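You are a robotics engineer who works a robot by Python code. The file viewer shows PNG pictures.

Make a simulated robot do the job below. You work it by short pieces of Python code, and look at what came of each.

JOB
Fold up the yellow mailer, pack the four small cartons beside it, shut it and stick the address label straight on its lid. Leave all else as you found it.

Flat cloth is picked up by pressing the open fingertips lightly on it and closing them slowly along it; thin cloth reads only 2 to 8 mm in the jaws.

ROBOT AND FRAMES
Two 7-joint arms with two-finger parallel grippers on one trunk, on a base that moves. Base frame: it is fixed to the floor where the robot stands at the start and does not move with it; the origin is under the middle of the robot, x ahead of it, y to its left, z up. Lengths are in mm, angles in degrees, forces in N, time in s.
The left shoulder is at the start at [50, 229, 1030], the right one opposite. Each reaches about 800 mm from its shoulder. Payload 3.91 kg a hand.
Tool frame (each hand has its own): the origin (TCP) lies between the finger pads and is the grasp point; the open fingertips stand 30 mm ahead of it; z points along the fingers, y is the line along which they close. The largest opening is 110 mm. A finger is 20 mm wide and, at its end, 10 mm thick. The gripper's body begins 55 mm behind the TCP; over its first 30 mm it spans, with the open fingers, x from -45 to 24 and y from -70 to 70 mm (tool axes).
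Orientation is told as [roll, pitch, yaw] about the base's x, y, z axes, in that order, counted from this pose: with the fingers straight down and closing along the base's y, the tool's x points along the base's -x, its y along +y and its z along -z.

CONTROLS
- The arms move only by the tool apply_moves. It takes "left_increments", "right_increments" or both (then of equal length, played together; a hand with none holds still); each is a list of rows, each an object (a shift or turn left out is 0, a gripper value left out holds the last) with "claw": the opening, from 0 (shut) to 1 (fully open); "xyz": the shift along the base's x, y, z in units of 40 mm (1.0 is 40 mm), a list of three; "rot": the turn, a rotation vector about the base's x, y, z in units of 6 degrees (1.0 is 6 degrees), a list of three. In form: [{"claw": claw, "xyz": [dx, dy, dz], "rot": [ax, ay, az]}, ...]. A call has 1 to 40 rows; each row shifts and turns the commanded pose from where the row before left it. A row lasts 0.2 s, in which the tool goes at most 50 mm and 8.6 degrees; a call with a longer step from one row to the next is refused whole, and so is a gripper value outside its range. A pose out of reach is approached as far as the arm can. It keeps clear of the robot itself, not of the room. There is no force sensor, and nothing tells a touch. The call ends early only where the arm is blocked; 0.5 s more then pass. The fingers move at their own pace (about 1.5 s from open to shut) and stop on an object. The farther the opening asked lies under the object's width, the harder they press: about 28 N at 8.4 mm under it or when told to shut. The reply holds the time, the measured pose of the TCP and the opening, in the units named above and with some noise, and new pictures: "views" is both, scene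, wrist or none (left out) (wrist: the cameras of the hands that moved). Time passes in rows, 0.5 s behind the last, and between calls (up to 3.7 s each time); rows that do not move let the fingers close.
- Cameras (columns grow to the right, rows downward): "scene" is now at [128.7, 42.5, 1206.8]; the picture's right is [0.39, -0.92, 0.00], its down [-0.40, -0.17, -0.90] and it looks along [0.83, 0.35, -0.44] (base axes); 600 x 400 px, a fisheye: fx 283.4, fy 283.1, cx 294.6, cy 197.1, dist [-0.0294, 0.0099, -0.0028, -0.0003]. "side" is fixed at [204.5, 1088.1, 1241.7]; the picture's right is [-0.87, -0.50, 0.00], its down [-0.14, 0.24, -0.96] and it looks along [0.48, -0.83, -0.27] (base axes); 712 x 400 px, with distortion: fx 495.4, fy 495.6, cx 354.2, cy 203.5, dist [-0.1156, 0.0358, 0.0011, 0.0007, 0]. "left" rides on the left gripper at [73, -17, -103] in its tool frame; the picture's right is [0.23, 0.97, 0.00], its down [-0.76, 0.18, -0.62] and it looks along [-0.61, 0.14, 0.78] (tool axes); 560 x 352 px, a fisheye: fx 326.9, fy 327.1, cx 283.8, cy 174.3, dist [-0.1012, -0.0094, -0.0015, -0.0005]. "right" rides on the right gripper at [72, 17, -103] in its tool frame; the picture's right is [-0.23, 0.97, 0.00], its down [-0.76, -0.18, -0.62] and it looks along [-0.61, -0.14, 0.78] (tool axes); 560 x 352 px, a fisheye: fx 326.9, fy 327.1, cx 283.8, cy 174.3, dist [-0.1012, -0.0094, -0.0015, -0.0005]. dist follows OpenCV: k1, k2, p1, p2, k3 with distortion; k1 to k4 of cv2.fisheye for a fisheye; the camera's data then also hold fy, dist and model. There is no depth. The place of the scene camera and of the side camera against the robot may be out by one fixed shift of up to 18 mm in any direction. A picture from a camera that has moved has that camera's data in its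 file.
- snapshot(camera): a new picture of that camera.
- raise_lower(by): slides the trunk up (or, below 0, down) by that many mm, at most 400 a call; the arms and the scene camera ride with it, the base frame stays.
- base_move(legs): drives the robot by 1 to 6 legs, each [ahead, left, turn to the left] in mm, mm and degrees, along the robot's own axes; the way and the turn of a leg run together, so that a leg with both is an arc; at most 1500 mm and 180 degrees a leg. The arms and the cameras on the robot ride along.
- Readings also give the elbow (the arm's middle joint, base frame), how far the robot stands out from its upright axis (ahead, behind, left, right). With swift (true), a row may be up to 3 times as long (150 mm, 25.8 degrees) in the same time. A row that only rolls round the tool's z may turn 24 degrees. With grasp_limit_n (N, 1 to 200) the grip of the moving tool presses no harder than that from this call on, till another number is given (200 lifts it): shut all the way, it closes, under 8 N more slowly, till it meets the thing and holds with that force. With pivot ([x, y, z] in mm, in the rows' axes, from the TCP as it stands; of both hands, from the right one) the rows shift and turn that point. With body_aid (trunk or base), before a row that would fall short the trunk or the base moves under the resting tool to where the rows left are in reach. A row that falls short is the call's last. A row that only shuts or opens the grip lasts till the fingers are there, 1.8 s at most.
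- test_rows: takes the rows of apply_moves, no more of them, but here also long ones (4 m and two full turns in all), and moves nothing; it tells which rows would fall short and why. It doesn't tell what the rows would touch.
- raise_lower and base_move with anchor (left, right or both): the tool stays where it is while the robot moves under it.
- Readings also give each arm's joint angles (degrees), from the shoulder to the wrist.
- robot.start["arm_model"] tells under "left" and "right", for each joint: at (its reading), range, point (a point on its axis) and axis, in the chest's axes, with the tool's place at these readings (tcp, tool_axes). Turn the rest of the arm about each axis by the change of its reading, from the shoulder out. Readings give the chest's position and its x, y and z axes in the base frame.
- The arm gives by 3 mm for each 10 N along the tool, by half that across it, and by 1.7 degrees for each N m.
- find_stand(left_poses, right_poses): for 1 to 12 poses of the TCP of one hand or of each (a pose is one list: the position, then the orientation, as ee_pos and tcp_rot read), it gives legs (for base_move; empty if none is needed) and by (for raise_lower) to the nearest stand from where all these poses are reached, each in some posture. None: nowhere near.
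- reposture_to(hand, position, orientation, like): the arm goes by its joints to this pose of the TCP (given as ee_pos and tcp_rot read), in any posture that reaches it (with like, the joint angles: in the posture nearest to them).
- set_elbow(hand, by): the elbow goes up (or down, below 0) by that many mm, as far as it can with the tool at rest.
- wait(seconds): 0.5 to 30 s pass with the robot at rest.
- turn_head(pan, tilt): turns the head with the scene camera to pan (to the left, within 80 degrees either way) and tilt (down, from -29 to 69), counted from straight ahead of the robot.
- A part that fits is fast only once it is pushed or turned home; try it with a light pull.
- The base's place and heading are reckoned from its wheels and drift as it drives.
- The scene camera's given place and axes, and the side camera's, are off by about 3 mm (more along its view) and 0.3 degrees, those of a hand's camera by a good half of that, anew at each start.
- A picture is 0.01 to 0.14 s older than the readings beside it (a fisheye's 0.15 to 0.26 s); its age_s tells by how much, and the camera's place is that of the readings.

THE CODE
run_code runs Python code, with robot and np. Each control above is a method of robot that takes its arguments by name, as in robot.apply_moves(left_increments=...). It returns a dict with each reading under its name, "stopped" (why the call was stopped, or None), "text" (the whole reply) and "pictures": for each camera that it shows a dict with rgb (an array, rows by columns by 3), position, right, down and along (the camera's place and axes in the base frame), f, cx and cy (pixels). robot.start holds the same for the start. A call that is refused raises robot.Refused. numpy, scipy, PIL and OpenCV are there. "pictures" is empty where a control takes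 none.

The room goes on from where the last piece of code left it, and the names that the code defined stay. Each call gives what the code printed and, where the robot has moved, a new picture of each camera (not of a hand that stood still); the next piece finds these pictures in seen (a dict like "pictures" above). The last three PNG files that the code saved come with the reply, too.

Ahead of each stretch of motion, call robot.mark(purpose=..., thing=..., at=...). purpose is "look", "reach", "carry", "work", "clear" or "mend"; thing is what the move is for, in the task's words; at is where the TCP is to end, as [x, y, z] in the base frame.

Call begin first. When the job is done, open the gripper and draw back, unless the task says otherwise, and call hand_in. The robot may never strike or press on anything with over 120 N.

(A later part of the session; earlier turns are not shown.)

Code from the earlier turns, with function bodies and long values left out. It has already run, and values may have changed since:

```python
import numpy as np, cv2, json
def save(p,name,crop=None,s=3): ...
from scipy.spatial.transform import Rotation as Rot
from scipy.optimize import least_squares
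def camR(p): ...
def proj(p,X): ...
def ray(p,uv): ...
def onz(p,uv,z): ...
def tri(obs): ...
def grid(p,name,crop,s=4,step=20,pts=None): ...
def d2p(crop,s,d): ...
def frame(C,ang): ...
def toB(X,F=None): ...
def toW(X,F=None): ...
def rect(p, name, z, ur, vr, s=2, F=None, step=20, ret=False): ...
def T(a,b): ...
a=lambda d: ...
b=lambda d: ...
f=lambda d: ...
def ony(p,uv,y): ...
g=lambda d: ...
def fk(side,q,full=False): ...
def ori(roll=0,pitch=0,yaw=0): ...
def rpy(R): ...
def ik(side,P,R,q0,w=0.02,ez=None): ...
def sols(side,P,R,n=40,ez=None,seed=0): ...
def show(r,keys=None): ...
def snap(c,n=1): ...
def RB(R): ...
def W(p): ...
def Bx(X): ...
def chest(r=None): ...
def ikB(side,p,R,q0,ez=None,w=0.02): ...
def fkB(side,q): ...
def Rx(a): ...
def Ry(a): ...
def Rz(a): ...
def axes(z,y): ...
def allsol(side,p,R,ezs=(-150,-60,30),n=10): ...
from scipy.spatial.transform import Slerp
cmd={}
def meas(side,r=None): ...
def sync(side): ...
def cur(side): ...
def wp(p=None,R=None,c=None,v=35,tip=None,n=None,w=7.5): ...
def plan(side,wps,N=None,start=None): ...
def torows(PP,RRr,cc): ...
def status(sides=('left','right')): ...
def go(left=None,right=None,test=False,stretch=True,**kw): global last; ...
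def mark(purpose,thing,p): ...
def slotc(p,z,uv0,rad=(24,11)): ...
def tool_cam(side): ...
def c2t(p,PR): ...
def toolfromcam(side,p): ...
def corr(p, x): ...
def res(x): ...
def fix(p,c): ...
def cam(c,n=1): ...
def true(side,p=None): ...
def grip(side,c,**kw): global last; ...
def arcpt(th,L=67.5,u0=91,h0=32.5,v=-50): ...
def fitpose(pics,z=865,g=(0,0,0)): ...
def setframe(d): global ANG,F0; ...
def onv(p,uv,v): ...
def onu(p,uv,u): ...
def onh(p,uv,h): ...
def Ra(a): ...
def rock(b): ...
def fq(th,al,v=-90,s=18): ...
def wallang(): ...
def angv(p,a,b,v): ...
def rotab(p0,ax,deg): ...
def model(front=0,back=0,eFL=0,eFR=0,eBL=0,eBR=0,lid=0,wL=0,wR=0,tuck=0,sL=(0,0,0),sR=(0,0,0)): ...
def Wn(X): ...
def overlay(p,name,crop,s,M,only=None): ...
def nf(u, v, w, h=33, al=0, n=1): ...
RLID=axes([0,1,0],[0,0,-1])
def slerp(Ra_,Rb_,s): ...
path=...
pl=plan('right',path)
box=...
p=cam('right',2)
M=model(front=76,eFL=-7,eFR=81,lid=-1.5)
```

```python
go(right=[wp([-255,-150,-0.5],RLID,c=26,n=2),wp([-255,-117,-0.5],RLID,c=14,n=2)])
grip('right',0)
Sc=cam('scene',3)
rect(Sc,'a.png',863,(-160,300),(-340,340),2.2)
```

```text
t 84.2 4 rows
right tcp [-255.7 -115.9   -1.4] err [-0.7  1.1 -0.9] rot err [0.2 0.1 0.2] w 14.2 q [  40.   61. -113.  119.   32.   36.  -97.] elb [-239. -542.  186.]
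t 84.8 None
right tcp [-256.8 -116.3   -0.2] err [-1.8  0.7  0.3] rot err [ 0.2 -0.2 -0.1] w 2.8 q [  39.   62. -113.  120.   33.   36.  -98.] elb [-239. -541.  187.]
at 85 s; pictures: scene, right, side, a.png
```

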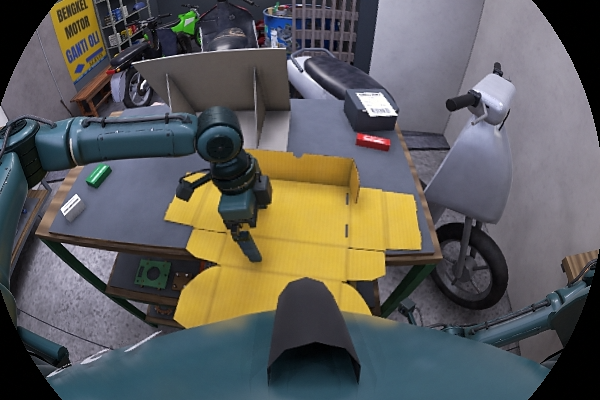

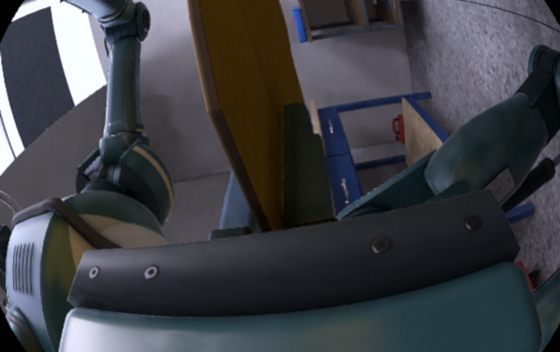

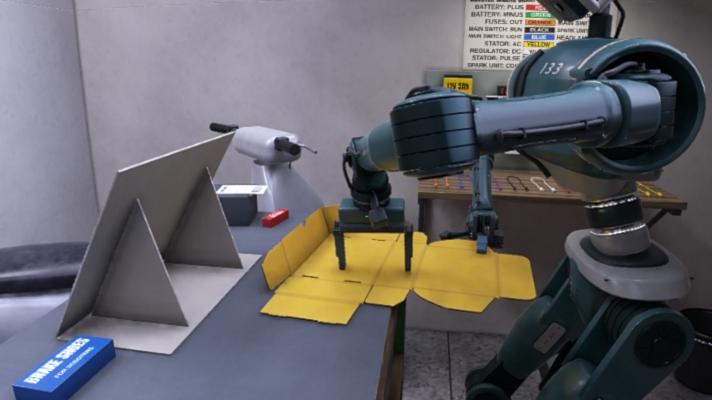

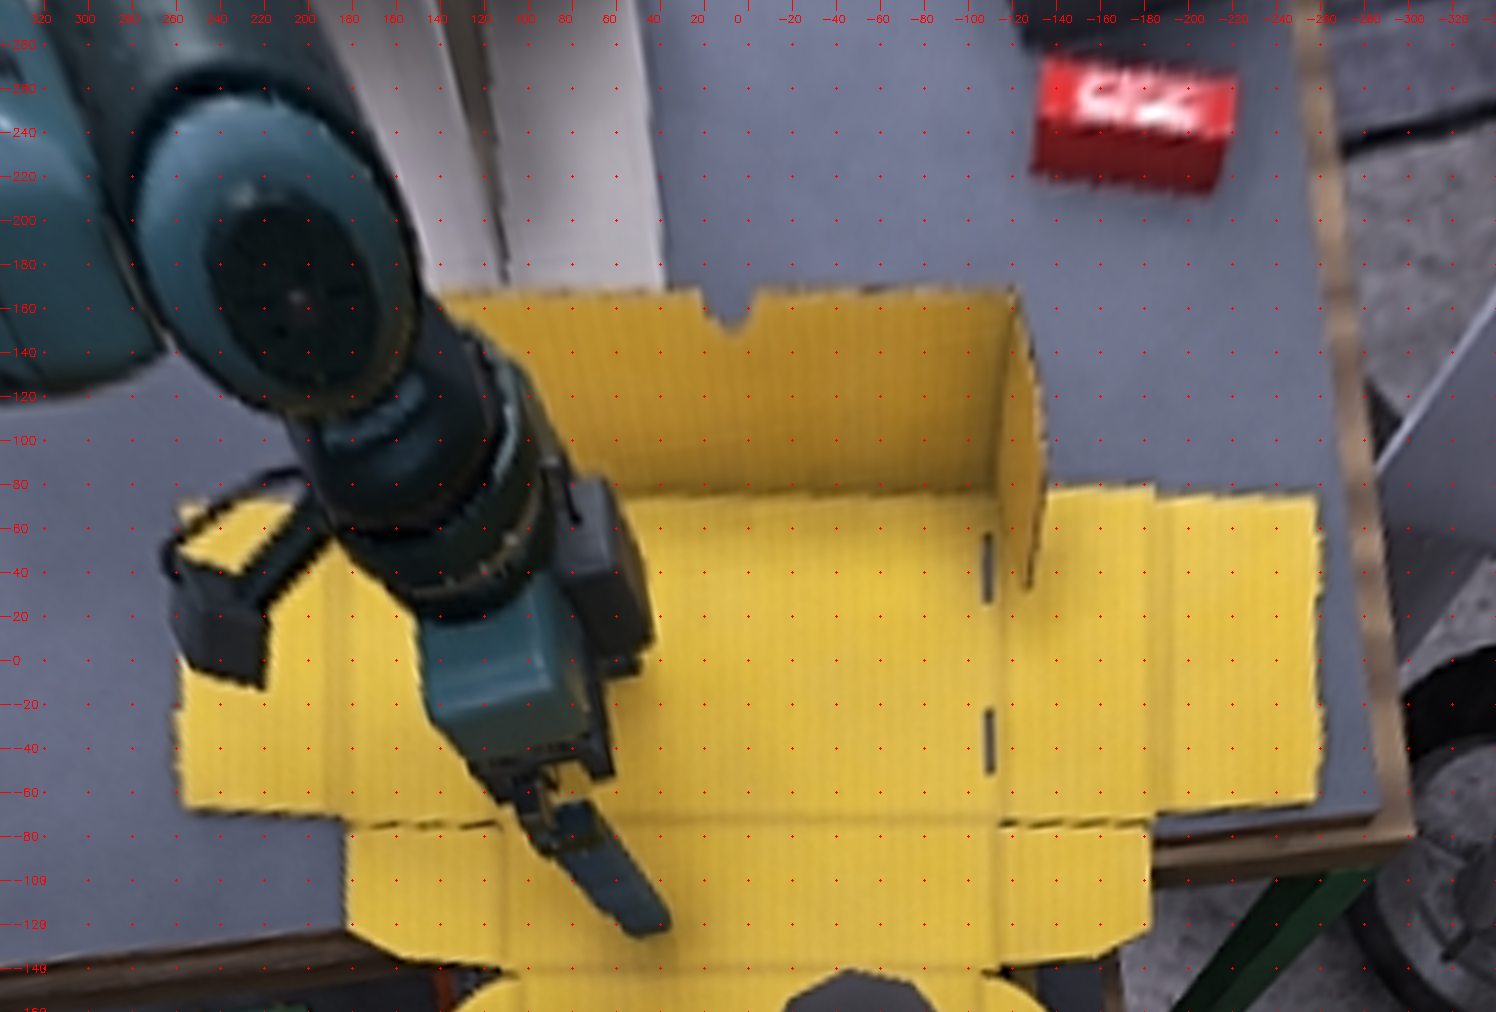

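```python
pl_old,Rl_old=cmd['left'][0].copy(),cmd['left'][1].copy(); pr_old,Rr_old=cmd['right'][0].copy(),cmd['right'][1].copy()
setframe([20.9,-63.5,6.6])
pl_,Rl_=cur('left'); pr_,Rr_=cur('right'); print(pl_,pr_)
RP=Ry(5)@Rx(-5)@ori(0,0,-90)
L=[wp(pl_+[0,0,22],Rl_,c=85,n=2),wp([-55,92,54],RP,c=40,n=3),wp([10,66,52],RP,c=6,n=3),wp([36,58,44],RP,n=2)]
R=[wp(pr_,Rr_,n=2),wp([-255,-117,0.5],RLID,n=6),wp([-255,-117,0.5],RLID,n=2)]
mark('carry','yellow mailer',[-255,-117,0.5])
go(left=L,right=R)
A={c:cam(c,2) for c in ('scene','side','left')}
d=fitpose(A)
overlay(A['scene'],'a.png',(150,110,480,330),4,model(front=76,eFL=-7,eFR=81,lid=-1))
```

```text
[-75.1 125.1  27.4] [-280.2  -21.4   -0.5]
t 87.3 10 rows
left tcp [35.2 58.2 43.8] err [-0.8  0.2 -0.2] rot err [ 0.1  0.3 -0.1] w 5.7 q [ 85.   9. -99.  67.  96. -78. -34.] elb [-124.  307.  292.]
right tcp [-256.6 -117.6   -0.4] err [-1.6 -0.6 -0.9] rot err [ 0.3 -0.3  0.1] w 2.7 q [  54.   71. -123.  110.   14.   54.  -76.] elb [-325. -470.  243.]
('scene', -39.06, -108.96, -37.6, -109.6)
('scene', -39.06, 108.96, -39.7, 108.7)
('scene', 39.06, 108.96, 39.2, 109.3)
('side', -39.06, 108.96, -41.9, 108.6)
('side', 39.06, 108.96, 37.9, 109.1)
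pose [ 0.2 -0.1  0.6]
at 87 s; pictures: scene, right, left, side, a.png
```

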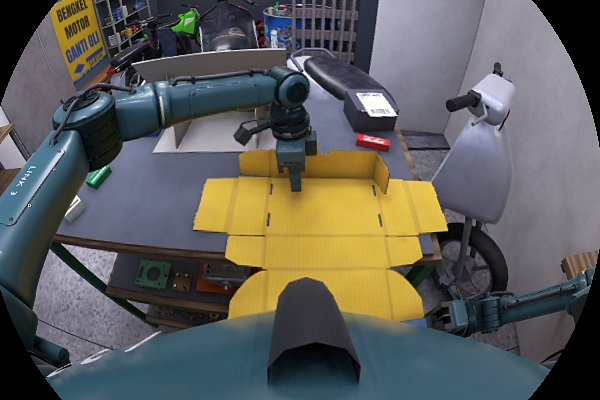

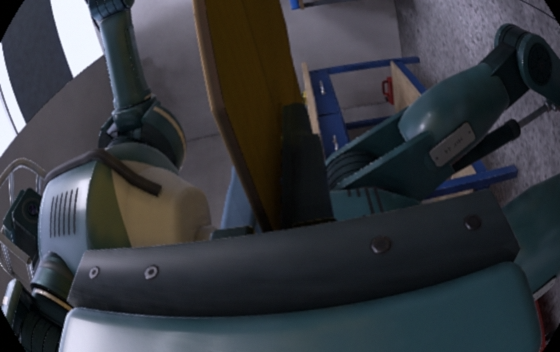

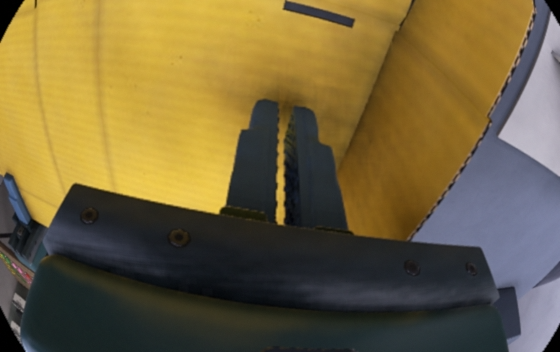

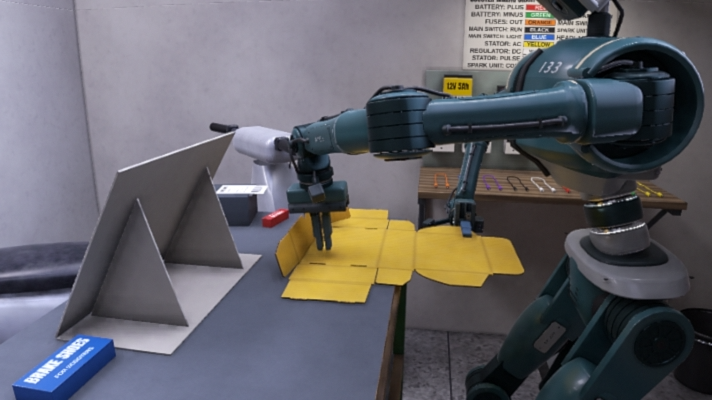

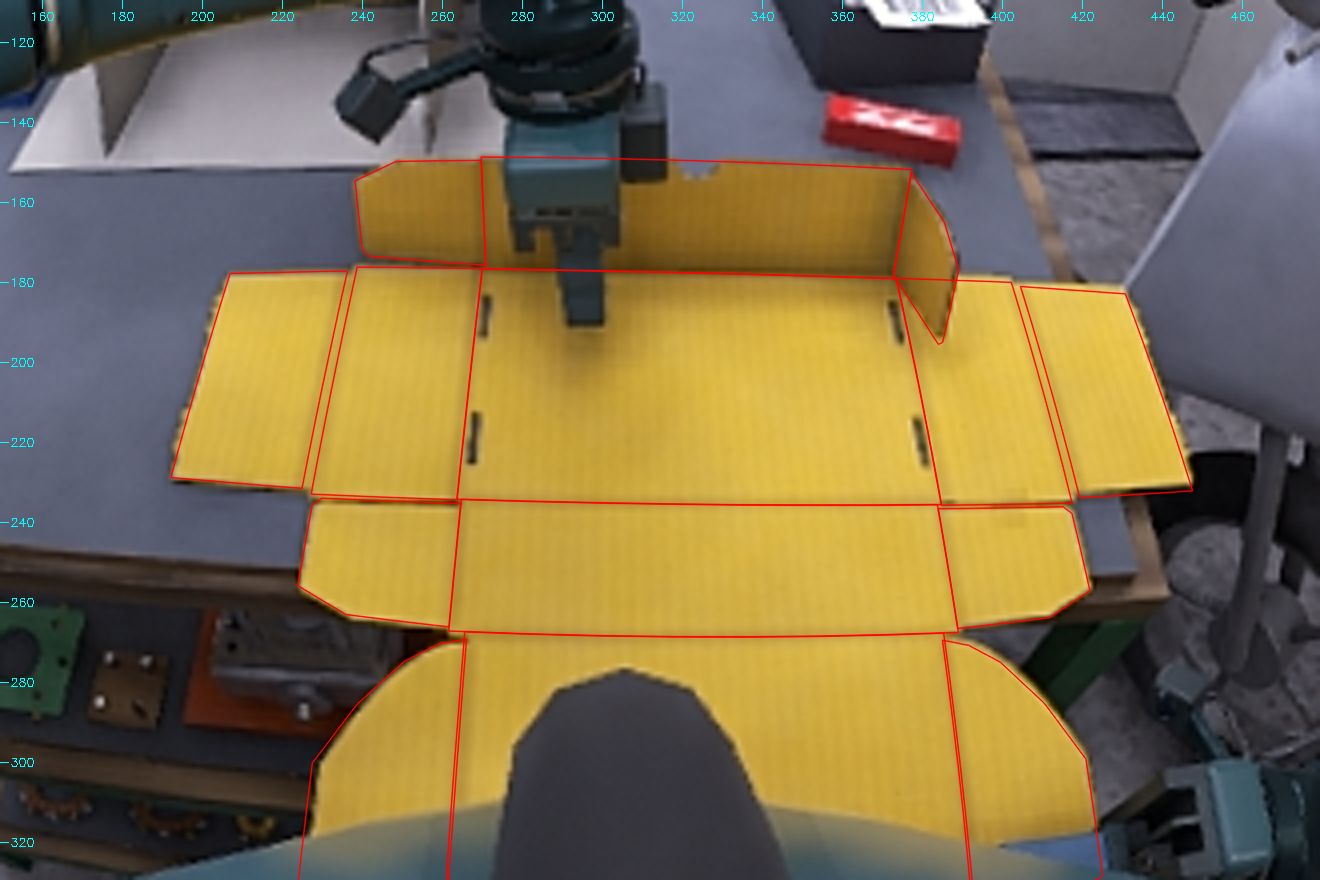

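```python
def lidp(th,lam,r=113.5,v=-117):
    t,l=np.radians(th),np.radians(lam)
    return np.array([-73.7-67.8*np.cos(t)-r*np.cos(l),v,2.0+67.8*np.sin(t)+r*np.sin(l)]),Ry(lam)@RLID
mark('work','yellow mailer near wall',lidp(90,46)[0])
go(right=[wp(*lidp(t,t*.51),n=1) for t in range(10,147,10)],test=True)
go(left=[wp([36,58,35],RP,n=1.5),wp([36,58,27],RP,n=1.5)])
go(right=[wp(*lidp(t,t*.51),n=1) for t in (5,14,26,38,50,63,76,90)])
status(['left'])
M=model(front=76,eFL=-7,eFR=81,back=90,lid=-44)
overlay(cam('side',2),'b.png',(260,100,520,330),5,M)
```

```text
14 rows; every row is in reach
t 88.1 3 rows
left tcp [35.9 57.9 33.9] err [-0.1 -0.1  6.9] rot err [ 0.1 -0.3 -0.1] w 5.0 q [ 84.   8. -99.  66.  95. -77. -35.] elb [-124.  307.  288.]
t 90.2 8 rows
right tcp [-159.2 -119.8  157.6] err [-6.5 -2.8  6.3] rot err [0.1 1.3 0.7] w 5.0 q [  80.   82. -113.  121.    5.   51.   11.] elb [-352. -486.  300.]
left tcp [37.4 58.9 33.3] err [1.4 0.9 6.3] rot err [ 0.2 -0.8  0.1] w 6.3 q [  85.    8. -100.   66.   96.  -76.  -35.] elb [-121.  311.  283.]
at 90 s; pictures: scene, right, left, side, b.png
```

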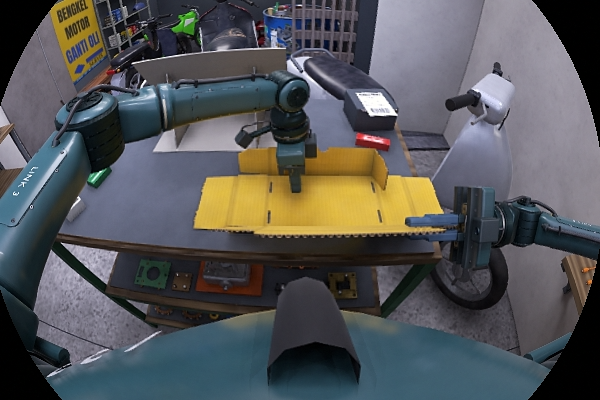

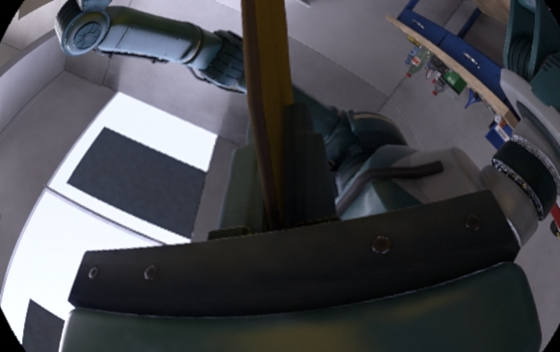

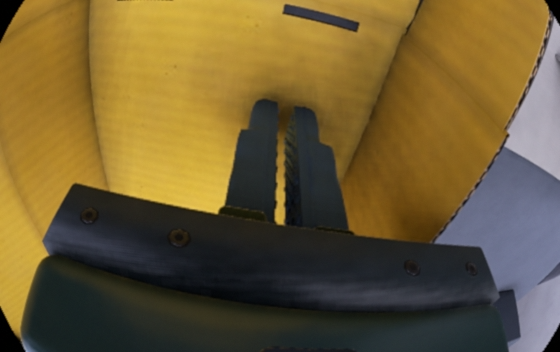

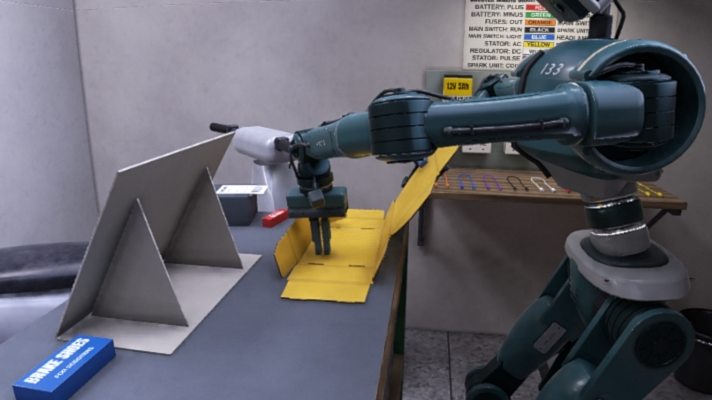

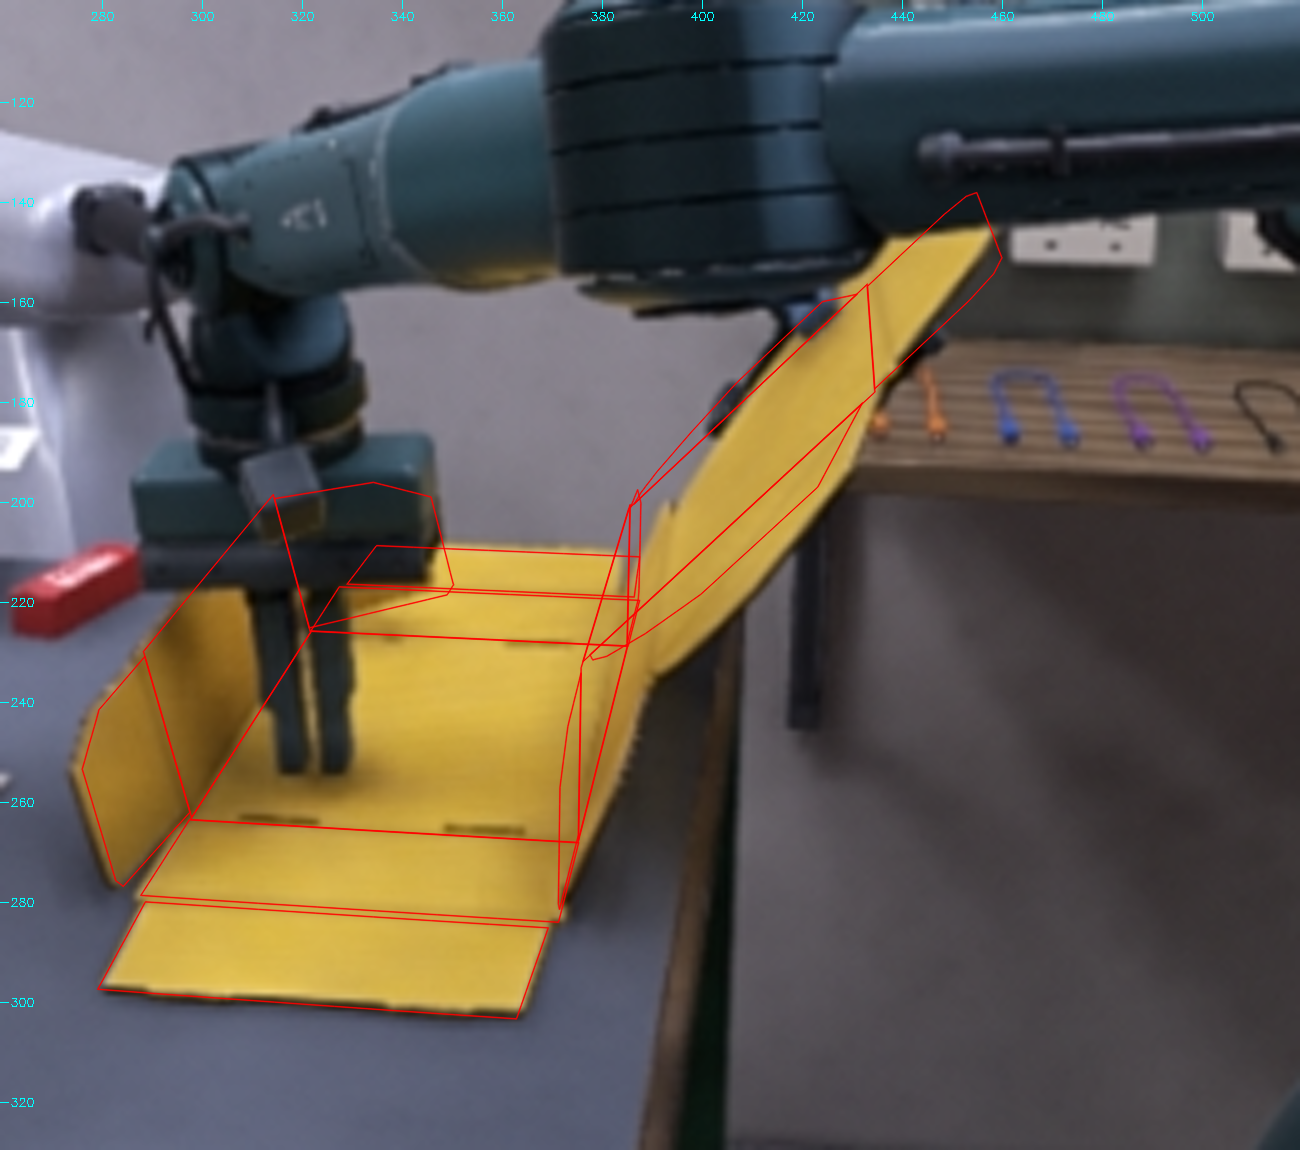

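```python
p=cam('side',1); X=onv(p,[(389.5,235),(374.5,268)],110); print(X,np.degrees(np.arctan2(X[0,2]-X[1,2],X[1,0]-X[0,0])))
print(lidp(74,58)[0],lidp(76,62)[0])
mark('mend','yellow mailer near wall',lidp(74,60)[0])
go(right=[wp(*lidp(74,60),n=2)])
status(['left'])
A={c:cam(c,2) for c in ('scene','side','left')}
M=model(front=76,eFL=-7,eFR=81,back=74,lid=-14)
overlay(A['side'],'b.png',(260,100,520,330),5,M)
overlay(A['scene'],'a.png',(150,110,480,330),4,M)
```

```text
[[-98.8 110.   66.8]
 [-72.4 110.    0.4]] 68.32799850200117
[-152.5 -117.   163.4] [-143.4 -117.   168. ]
t 91.0 2 rows
right tcp [-151.6 -118.5  164.4] err [-2.5 -1.5 -1.1] rot err [-0.3  0.9  0.6] w 2.6 q [  82.   82. -113.  121.    5.   50.   27.] elb [-349. -486.  301.]
left tcp [37.8 59.  33.4] err [1.8 1.  6.4] rot err [ 0.1 -0.5  0.1] w 5.5 q [  85.    8. -100.   66.   96.  -76.  -35.] elb [-121.  311.  283.]
at 91 s; pictures: scene, right, side, b.png, a.png
```

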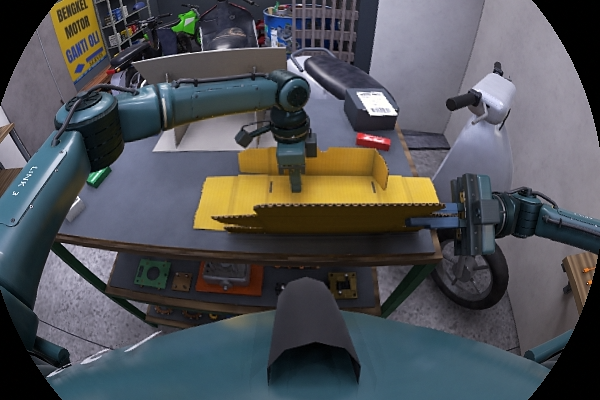

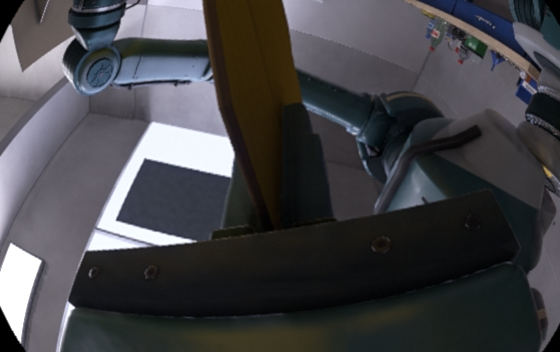

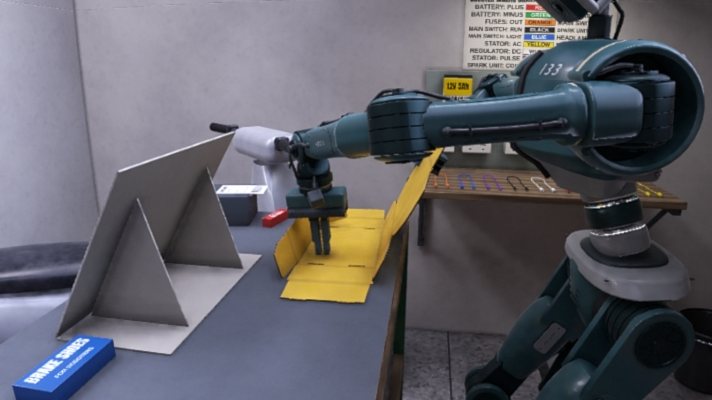

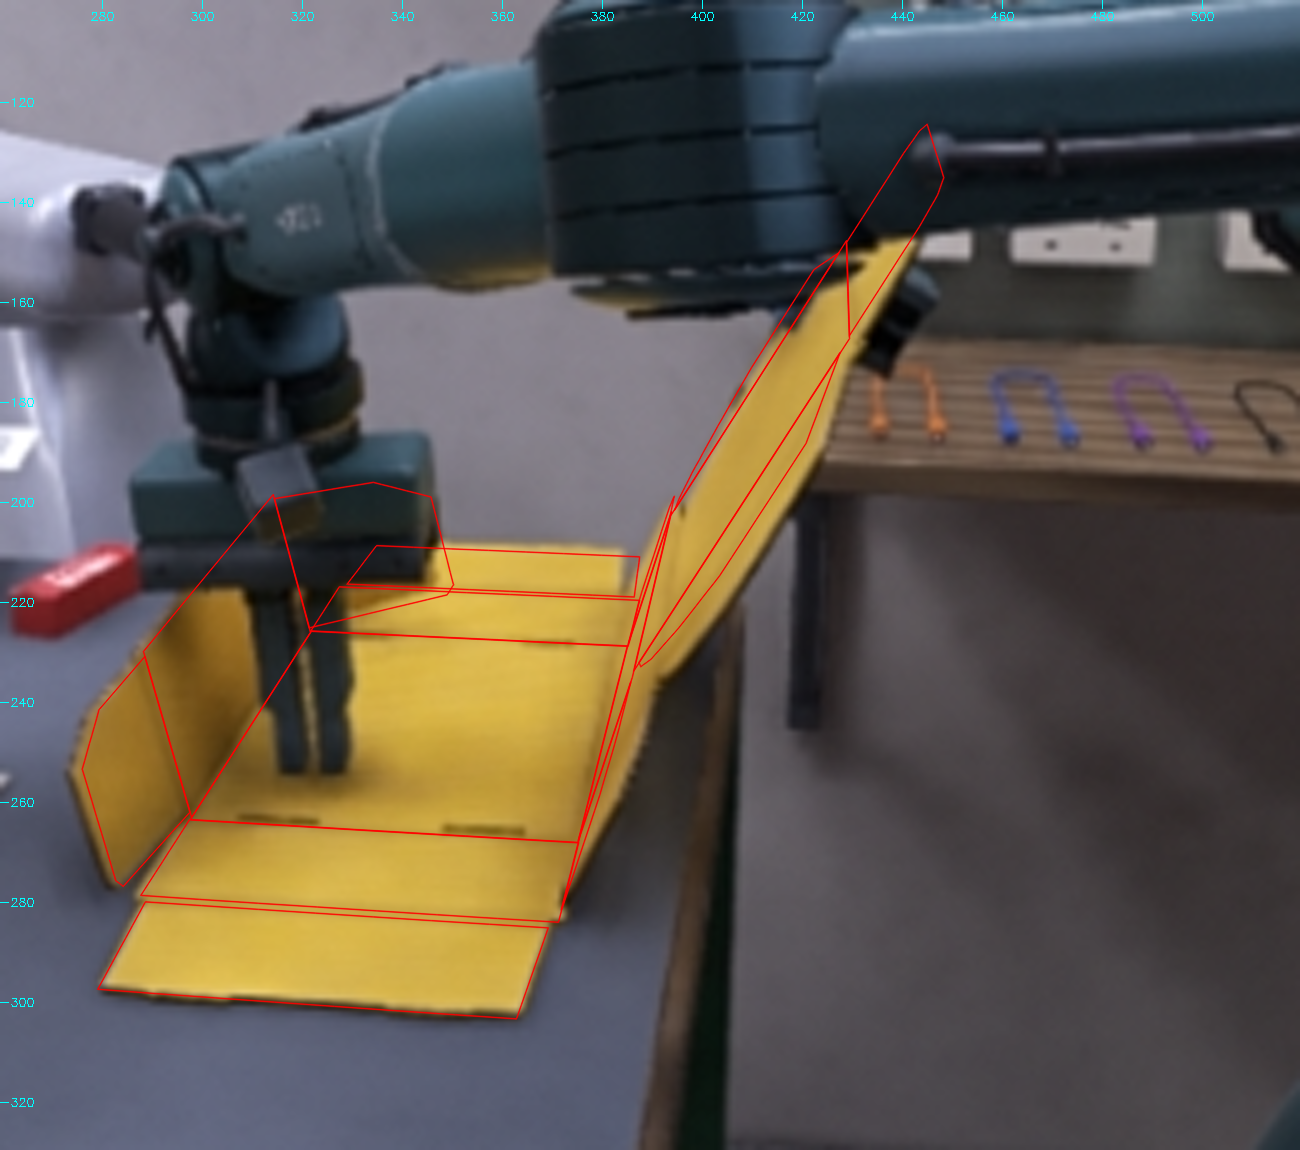

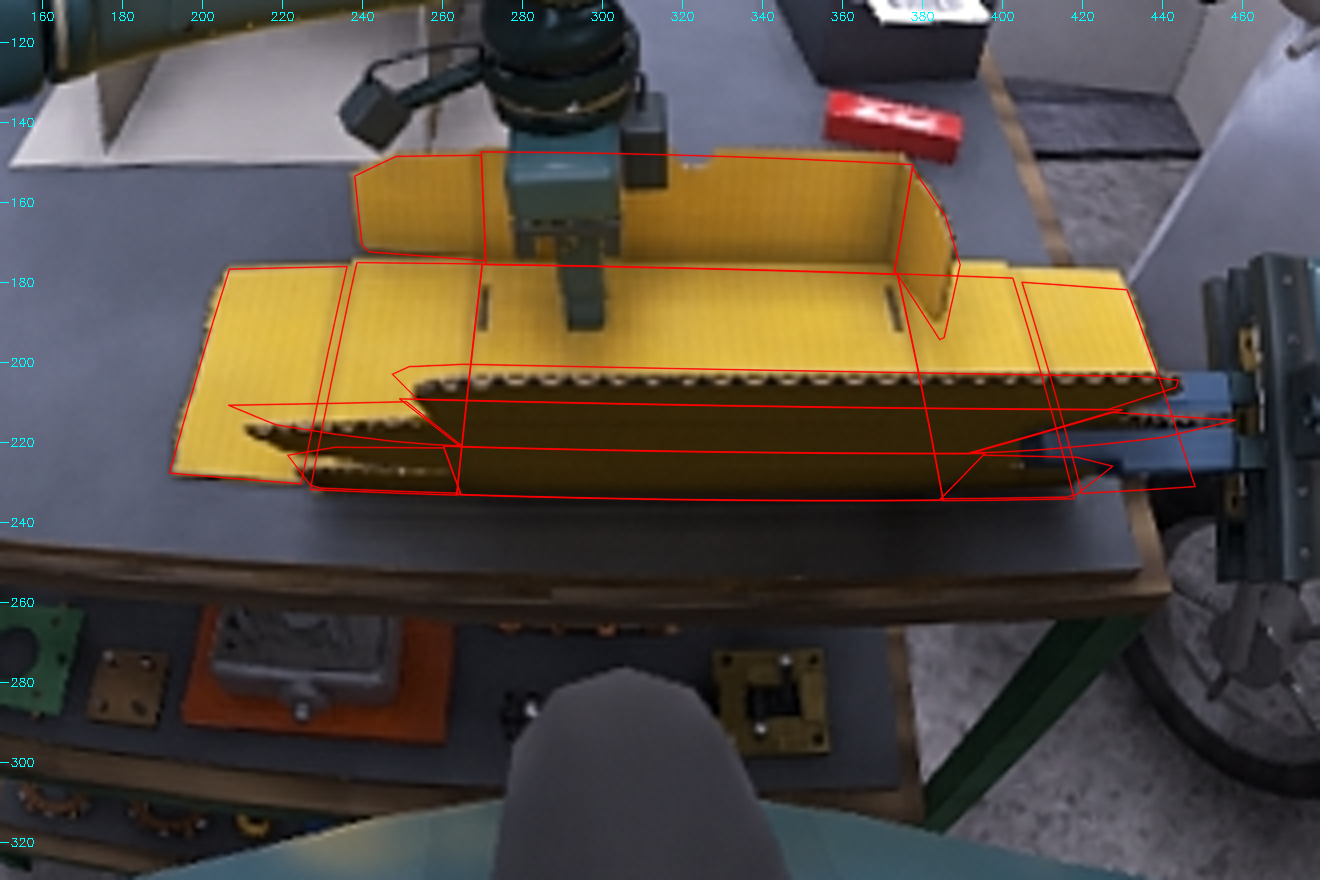

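```python
d=fitpose(A,g=(3,0,1.5))
setframe([2.5,0.3,1.5])
M=model(front=76,eFL=-7,eFR=81,back=69,lid=-7)
overlay(A['side'],'b.png',(260,130,480,310),6,M)
overlay(A['scene'],'a.png',(180,130,480,260),5,M)
pr=cam('right',2); overlay(pr,'c.png',(100,0,460,260),3,M,['lid','wR','tuck','wL','back','eBR'])
true('right',pr); print(cur('right'),lidp(69,62)[0])
```

```text
('scene', 39.06, 108.96, 41.3, 110.1)
('side', -39.06, 108.96, -38.6, 110.0)
pose [1.5 1.1 0.1]
right cam-derived tcp [-156.6 -115.2  165.6] err [-2.  -1.9  0.2] rot [-0.3  1.1  0.5]
(array([-154.7, -113.3,  165.5]), array([[ 0.5, -0.9,  0. ],
       [-0. ,  0. ,  1. ],
       [-0.9, -0.5, -0. ]])) [-151.3 -117.   165.5]
at 91 s; pictures: b.png, a.png, c.png
```

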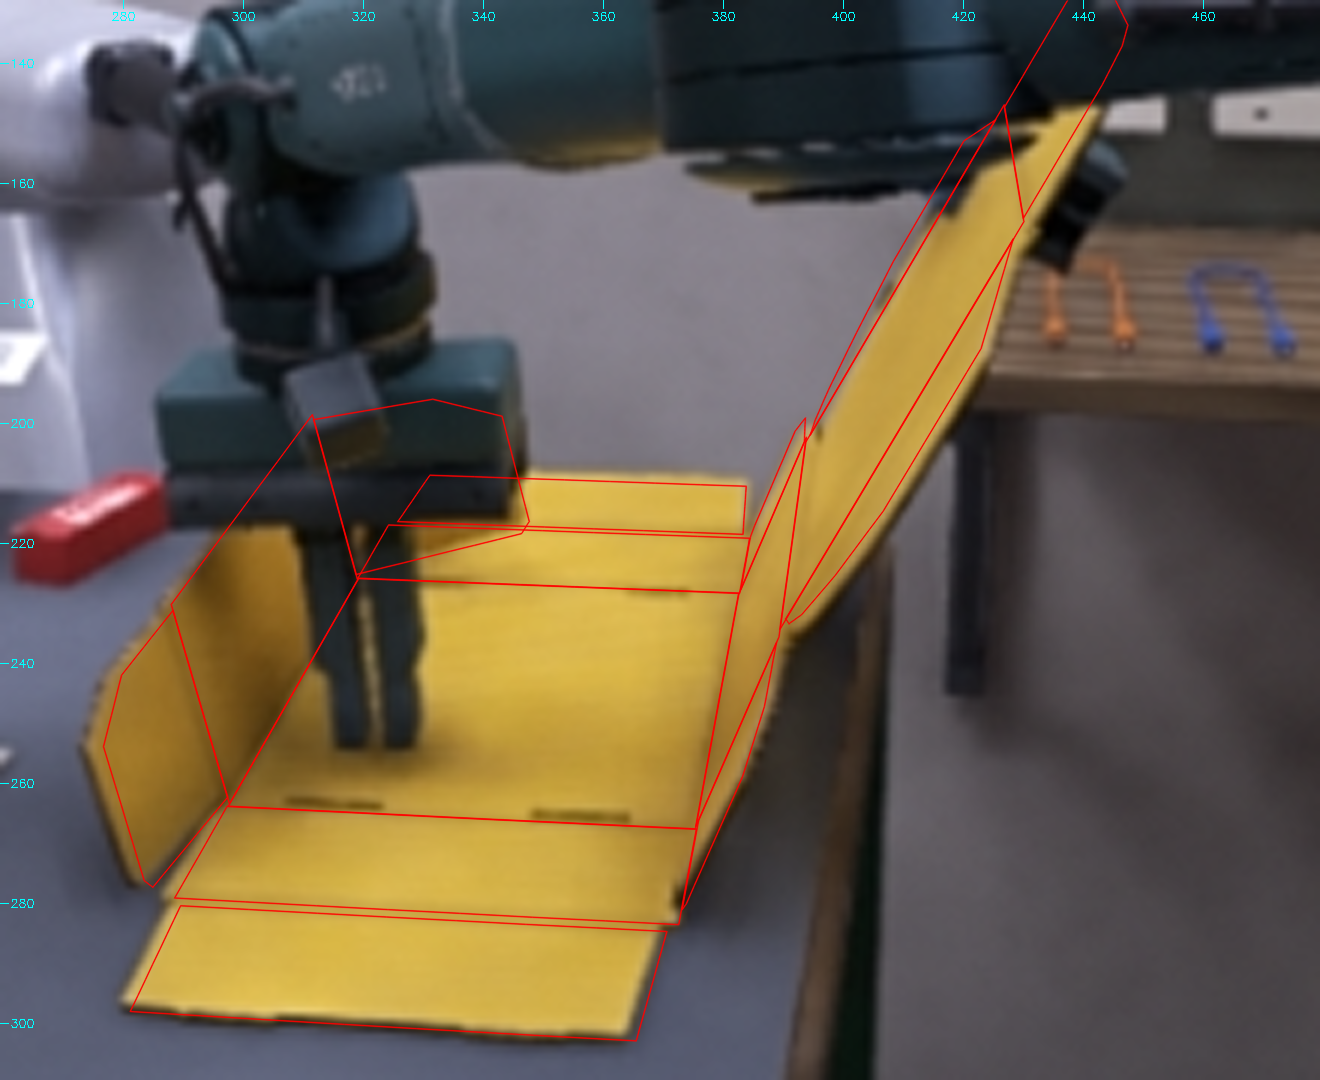

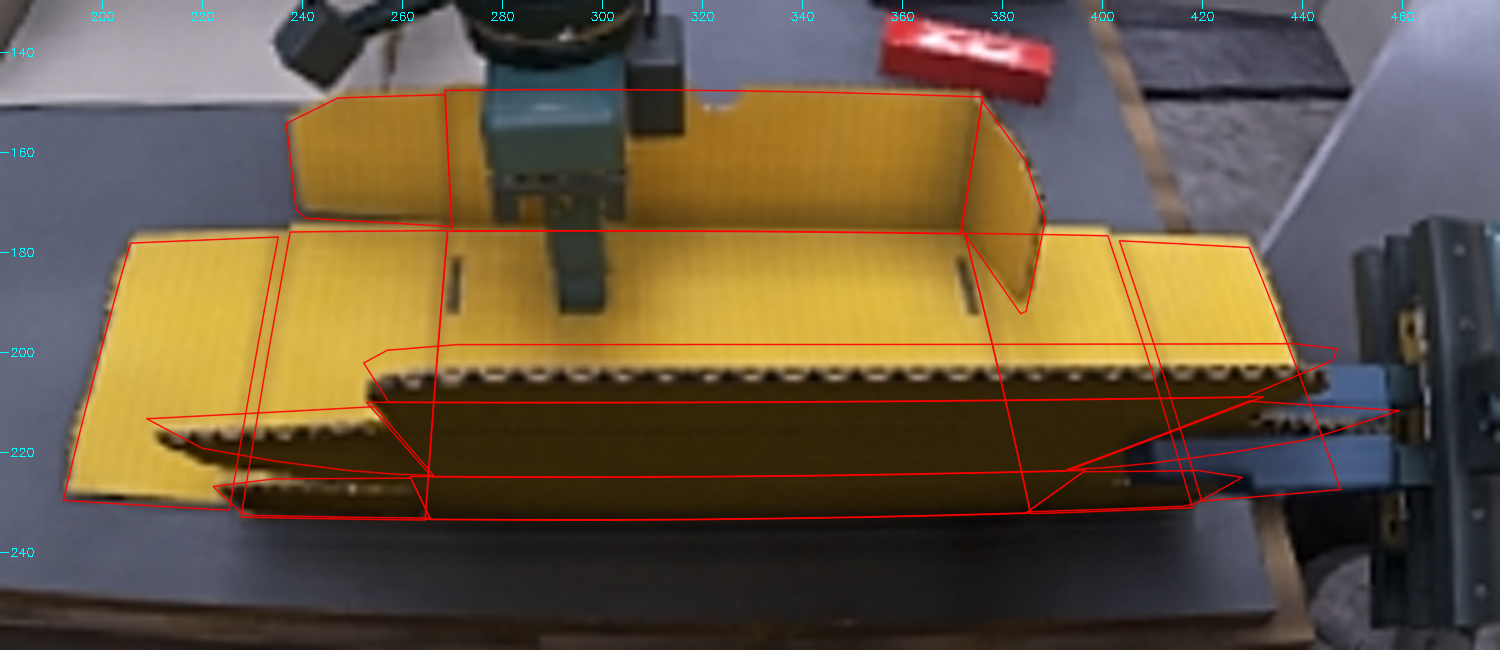

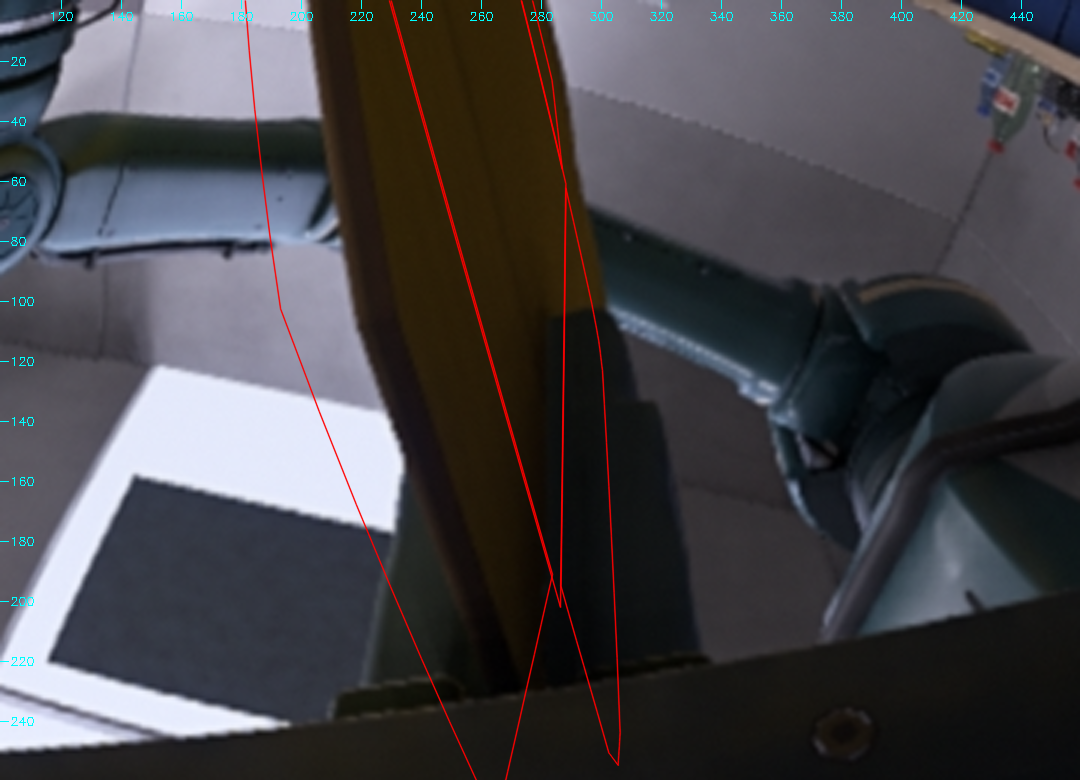

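```python
RP2=Rx(-15)@ori(0,0,-90)
mark('reach','yellow mailer',[0,218,31])
go(left=[wp([33,62,52],RP,n=1.3),wp([10,165,62],slerp(RP,RP2,.7),c=45,n=2.7),wp([0,218,44],RP2,c=60,n=2),wp([0,218,30],RP2,n=2)],
   right=[wp(*lidp(70,64,r=115),n=3)],stretch=False)
path=[wp(*lidp(t,t-5,r=115.5),n=1) for t in (77,85,93,101,109,117,125,132,138,142)]
go(right=path,test=True)
mark('work','yellow mailer near wall',lidp(142,137)[0])
go(right=path)
status(['left'])
M=model(front=76,eFL=-7,eFR=81,back=142,lid=-5)
overlay(cam('side',2),'b.png',(240,130,460,310),6,M)
overlay(cam('scene',2),'a.png',(180,100,480,260),5,M)
```

```text
t 92.9 8 rows
left tcp [  0.9 217.4  34.7] err [ 0.9 -0.6  4.7] rot err [-0.2 -0.1 -0.1] w 59.6 q [ 83.  44. -98.  96.  94. -66. -41.] elb [-192.  488.  285.]
right tcp [-148.2 -117.2  166.9] err [-0.9 -0.2 -2.2] rot err [-0.5 -0.4 -0.1] w 2.3 q [  86.   80. -117.  119.    5.   52.   31.] elb [-358. -475.  304.]
10 rows; every row is in reach
t 95.4 10 rows
right tcp [  68.9 -117.1  132.1] err [ 4.7 -0.1  9.6] rot err [0.1 0.2 0.7] w 2.6 q [  84.   40. -121.   60.   23.   77.  104.] elb [-181. -359.  283.]
left tcp [  1.  217.4  34.6] err [ 1.  -0.6  4.6] rot err [-0.2 -0.1 -0.1] w 59.6 q [ 83.  44. -98.  96.  93. -65. -41.] elb [-192.  484.  285.]
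at 95 s; pictures: scene, right, left, side, b.png, a.png
```

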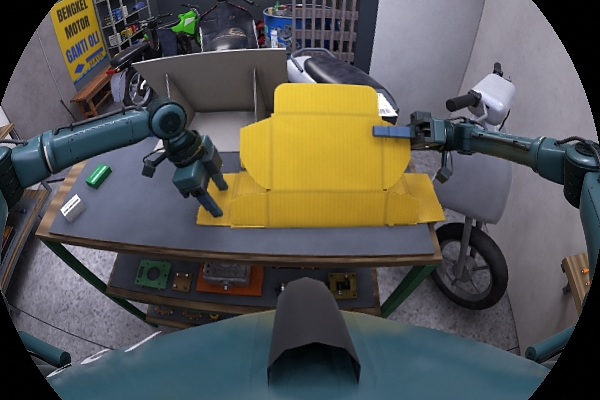

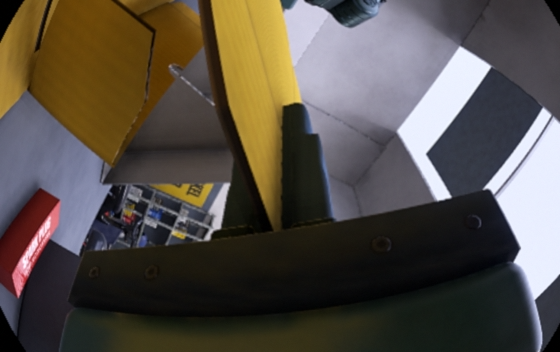

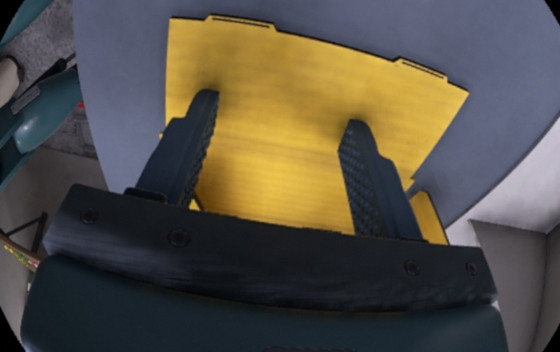

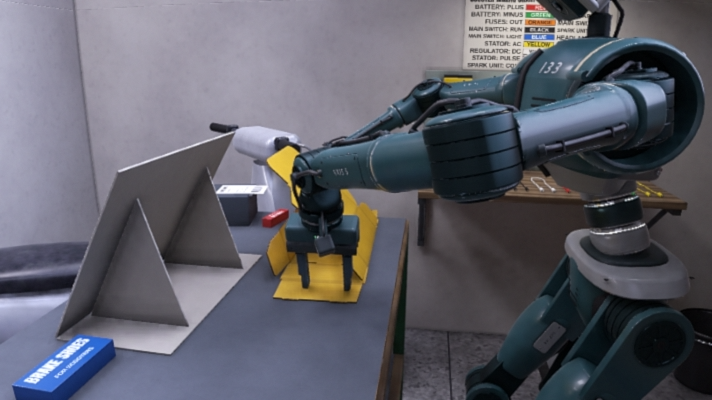

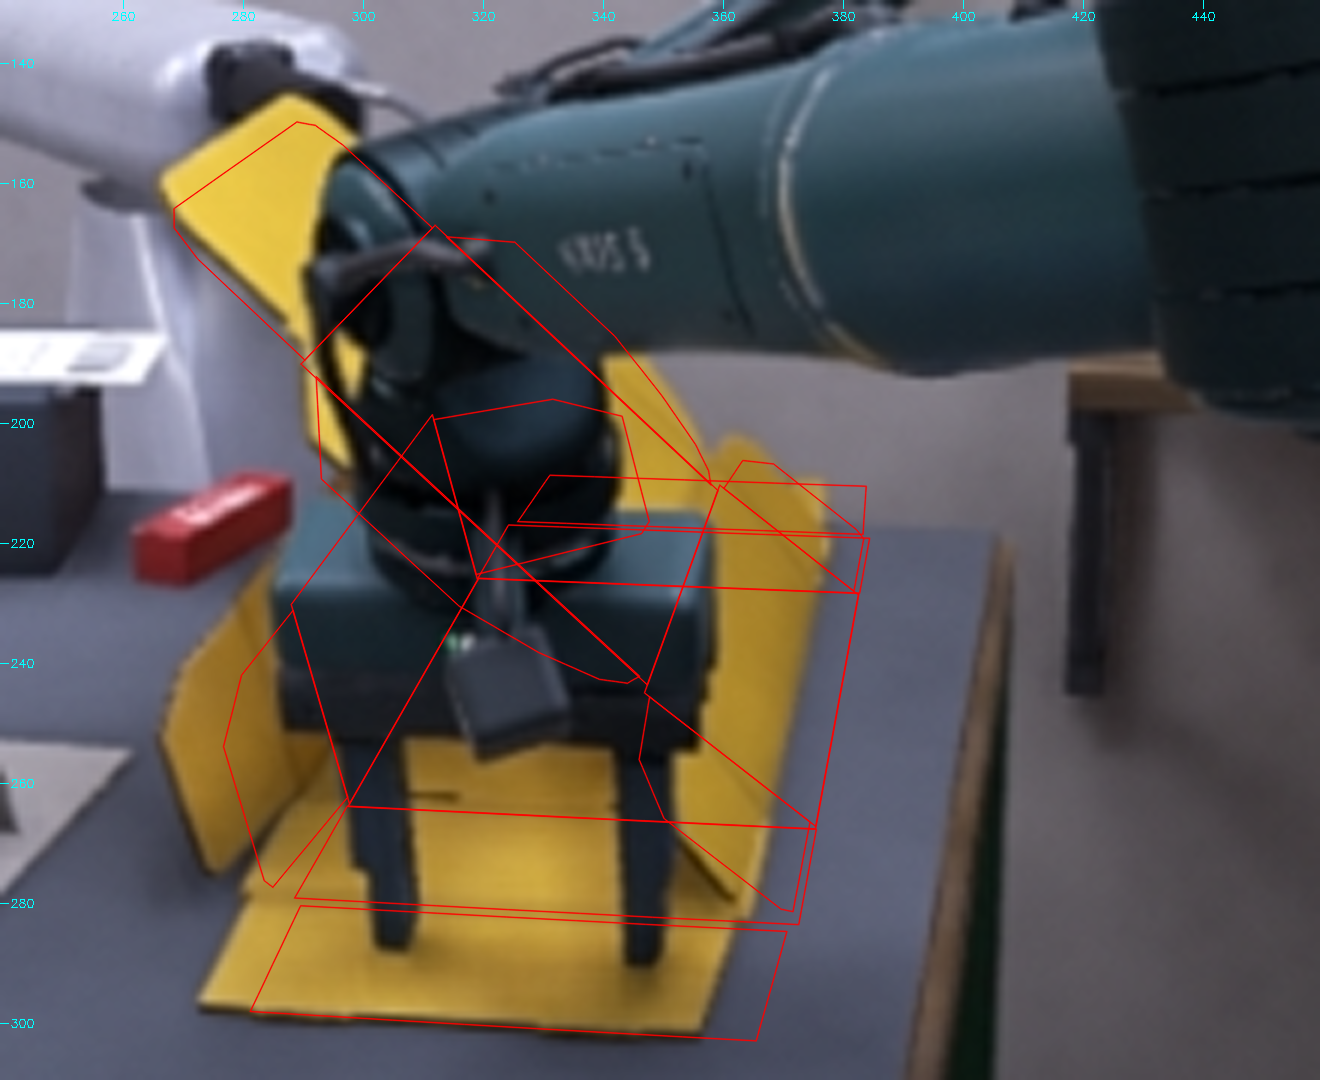

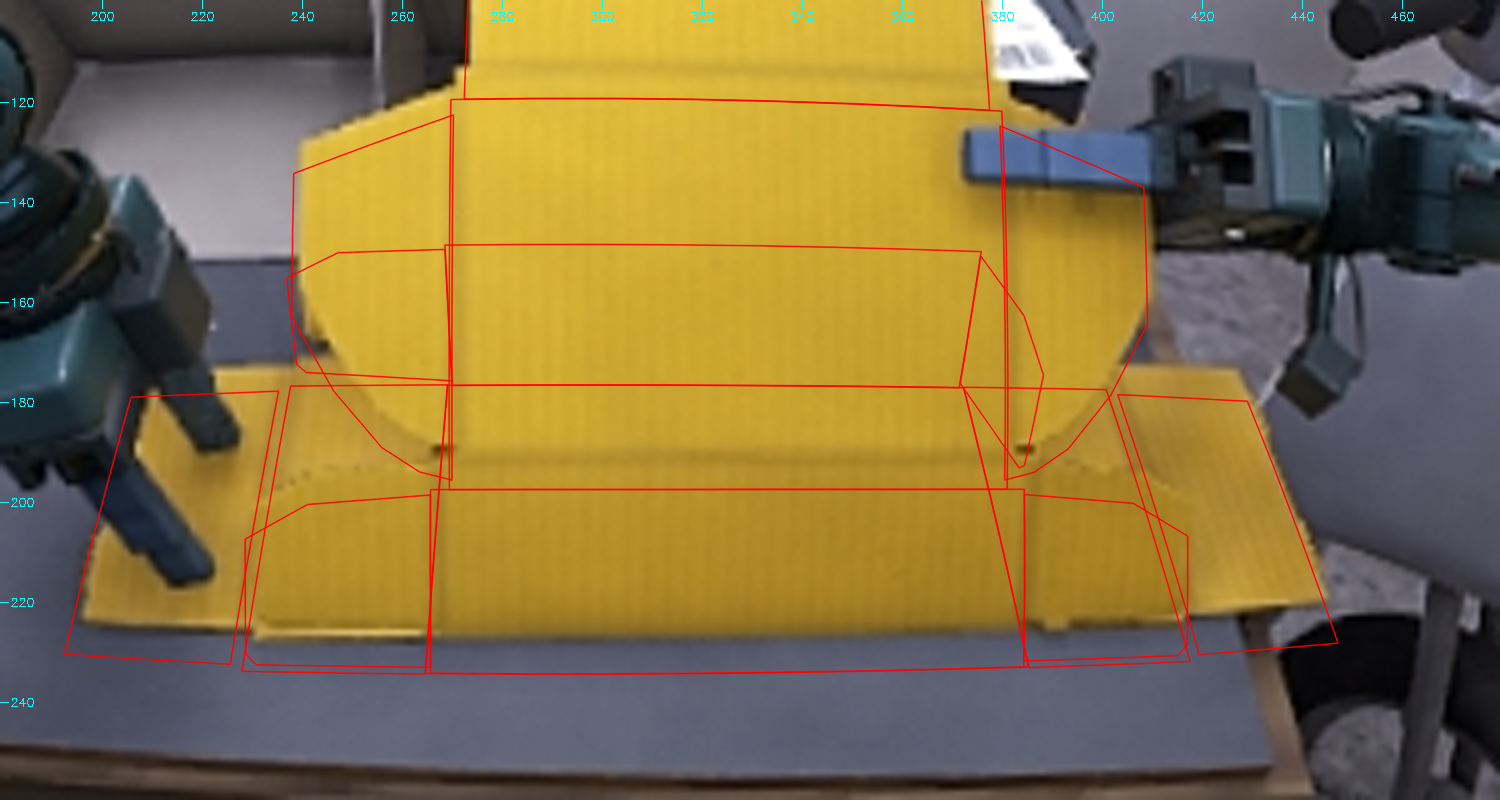

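```python
A={c:cam(c,2) for c in ('scene','side','left')}
def fitpts(pairs_,h=2.8):
    a=np.array([m for m,p_,uv in pairs_],float); b=np.array([onh(p_,[uv],h)[0][:2] for m,p_,uv in pairs_])
    s=least_squares(lambda x:(a@Rz(x[2])[:2,:2].T+x[:2]-b).ravel(),[0,0,0]); print(np.c_[a,b]); print('pose',s.x,'res',s.fun); return s.x
d=fitpts([((68.5,256.5),A['side'],(272.5,296.2)),((-68.5,256.5),A['side'],(356.2,301.2)),((-68.5,256.5),A['scene'],(196.1,223.3)),((68.5,-256.5),A['scene'],(427.1,173.7)),((-68.5,-256.5),A['scene'],(444.5,220.1)),((68.5,256.5),A['left'],(468,92.5)),((-68.5,256.5),A['left'],(170,18.5))])
setframe(d)
P_=true('right')[0]; P2=Bx(meas('right')[0]); P_=(P_+P2)/2; print(P_,np.hypot(P_[0]+73.7,P_[2]-2.3),180-np.degrees(np.arctan2(P_[2]-2.3,P_[0]+73.7)))
M=model(front=76,eFL=-7,eFR=81,back=134.5,lid=0)
overlay(A['side'],'b.png',(240,130,460,310),6,M)
overlay(A['scene'],'a.png',(180,70,480,260),5,M)
```

```text
[[  68.5  256.5   83.9  253. ]
 [ -68.5  256.5  -53.4  253.4]
 [ -68.5  256.5  -52.2  251.8]
 [  68.5 -256.5   87.7 -258.1]
 [ -68.5 -256.5  -48.5 -256.8]
 [  68.5  256.5   82.2  254.9]
 [ -68.5  256.5  -52.   254.1]]
pose [17.4 -2.4  0.4] res [ 0.1  1.6  0.3  0.2 -0.8  1.8  0.2 -0.3 -0.5 -2.6  1.7 -0.2 -1.1 -0.5]
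right cam-derived tcp [  50.9 -116.   132.8] err [ 5.1 -1.  10.3] rot [0.1 0.3 0.7]
[  50.7 -115.6  132.5] 180.0802778894015 133.71201448236255
at 95 s; pictures: b.png, a.png
```

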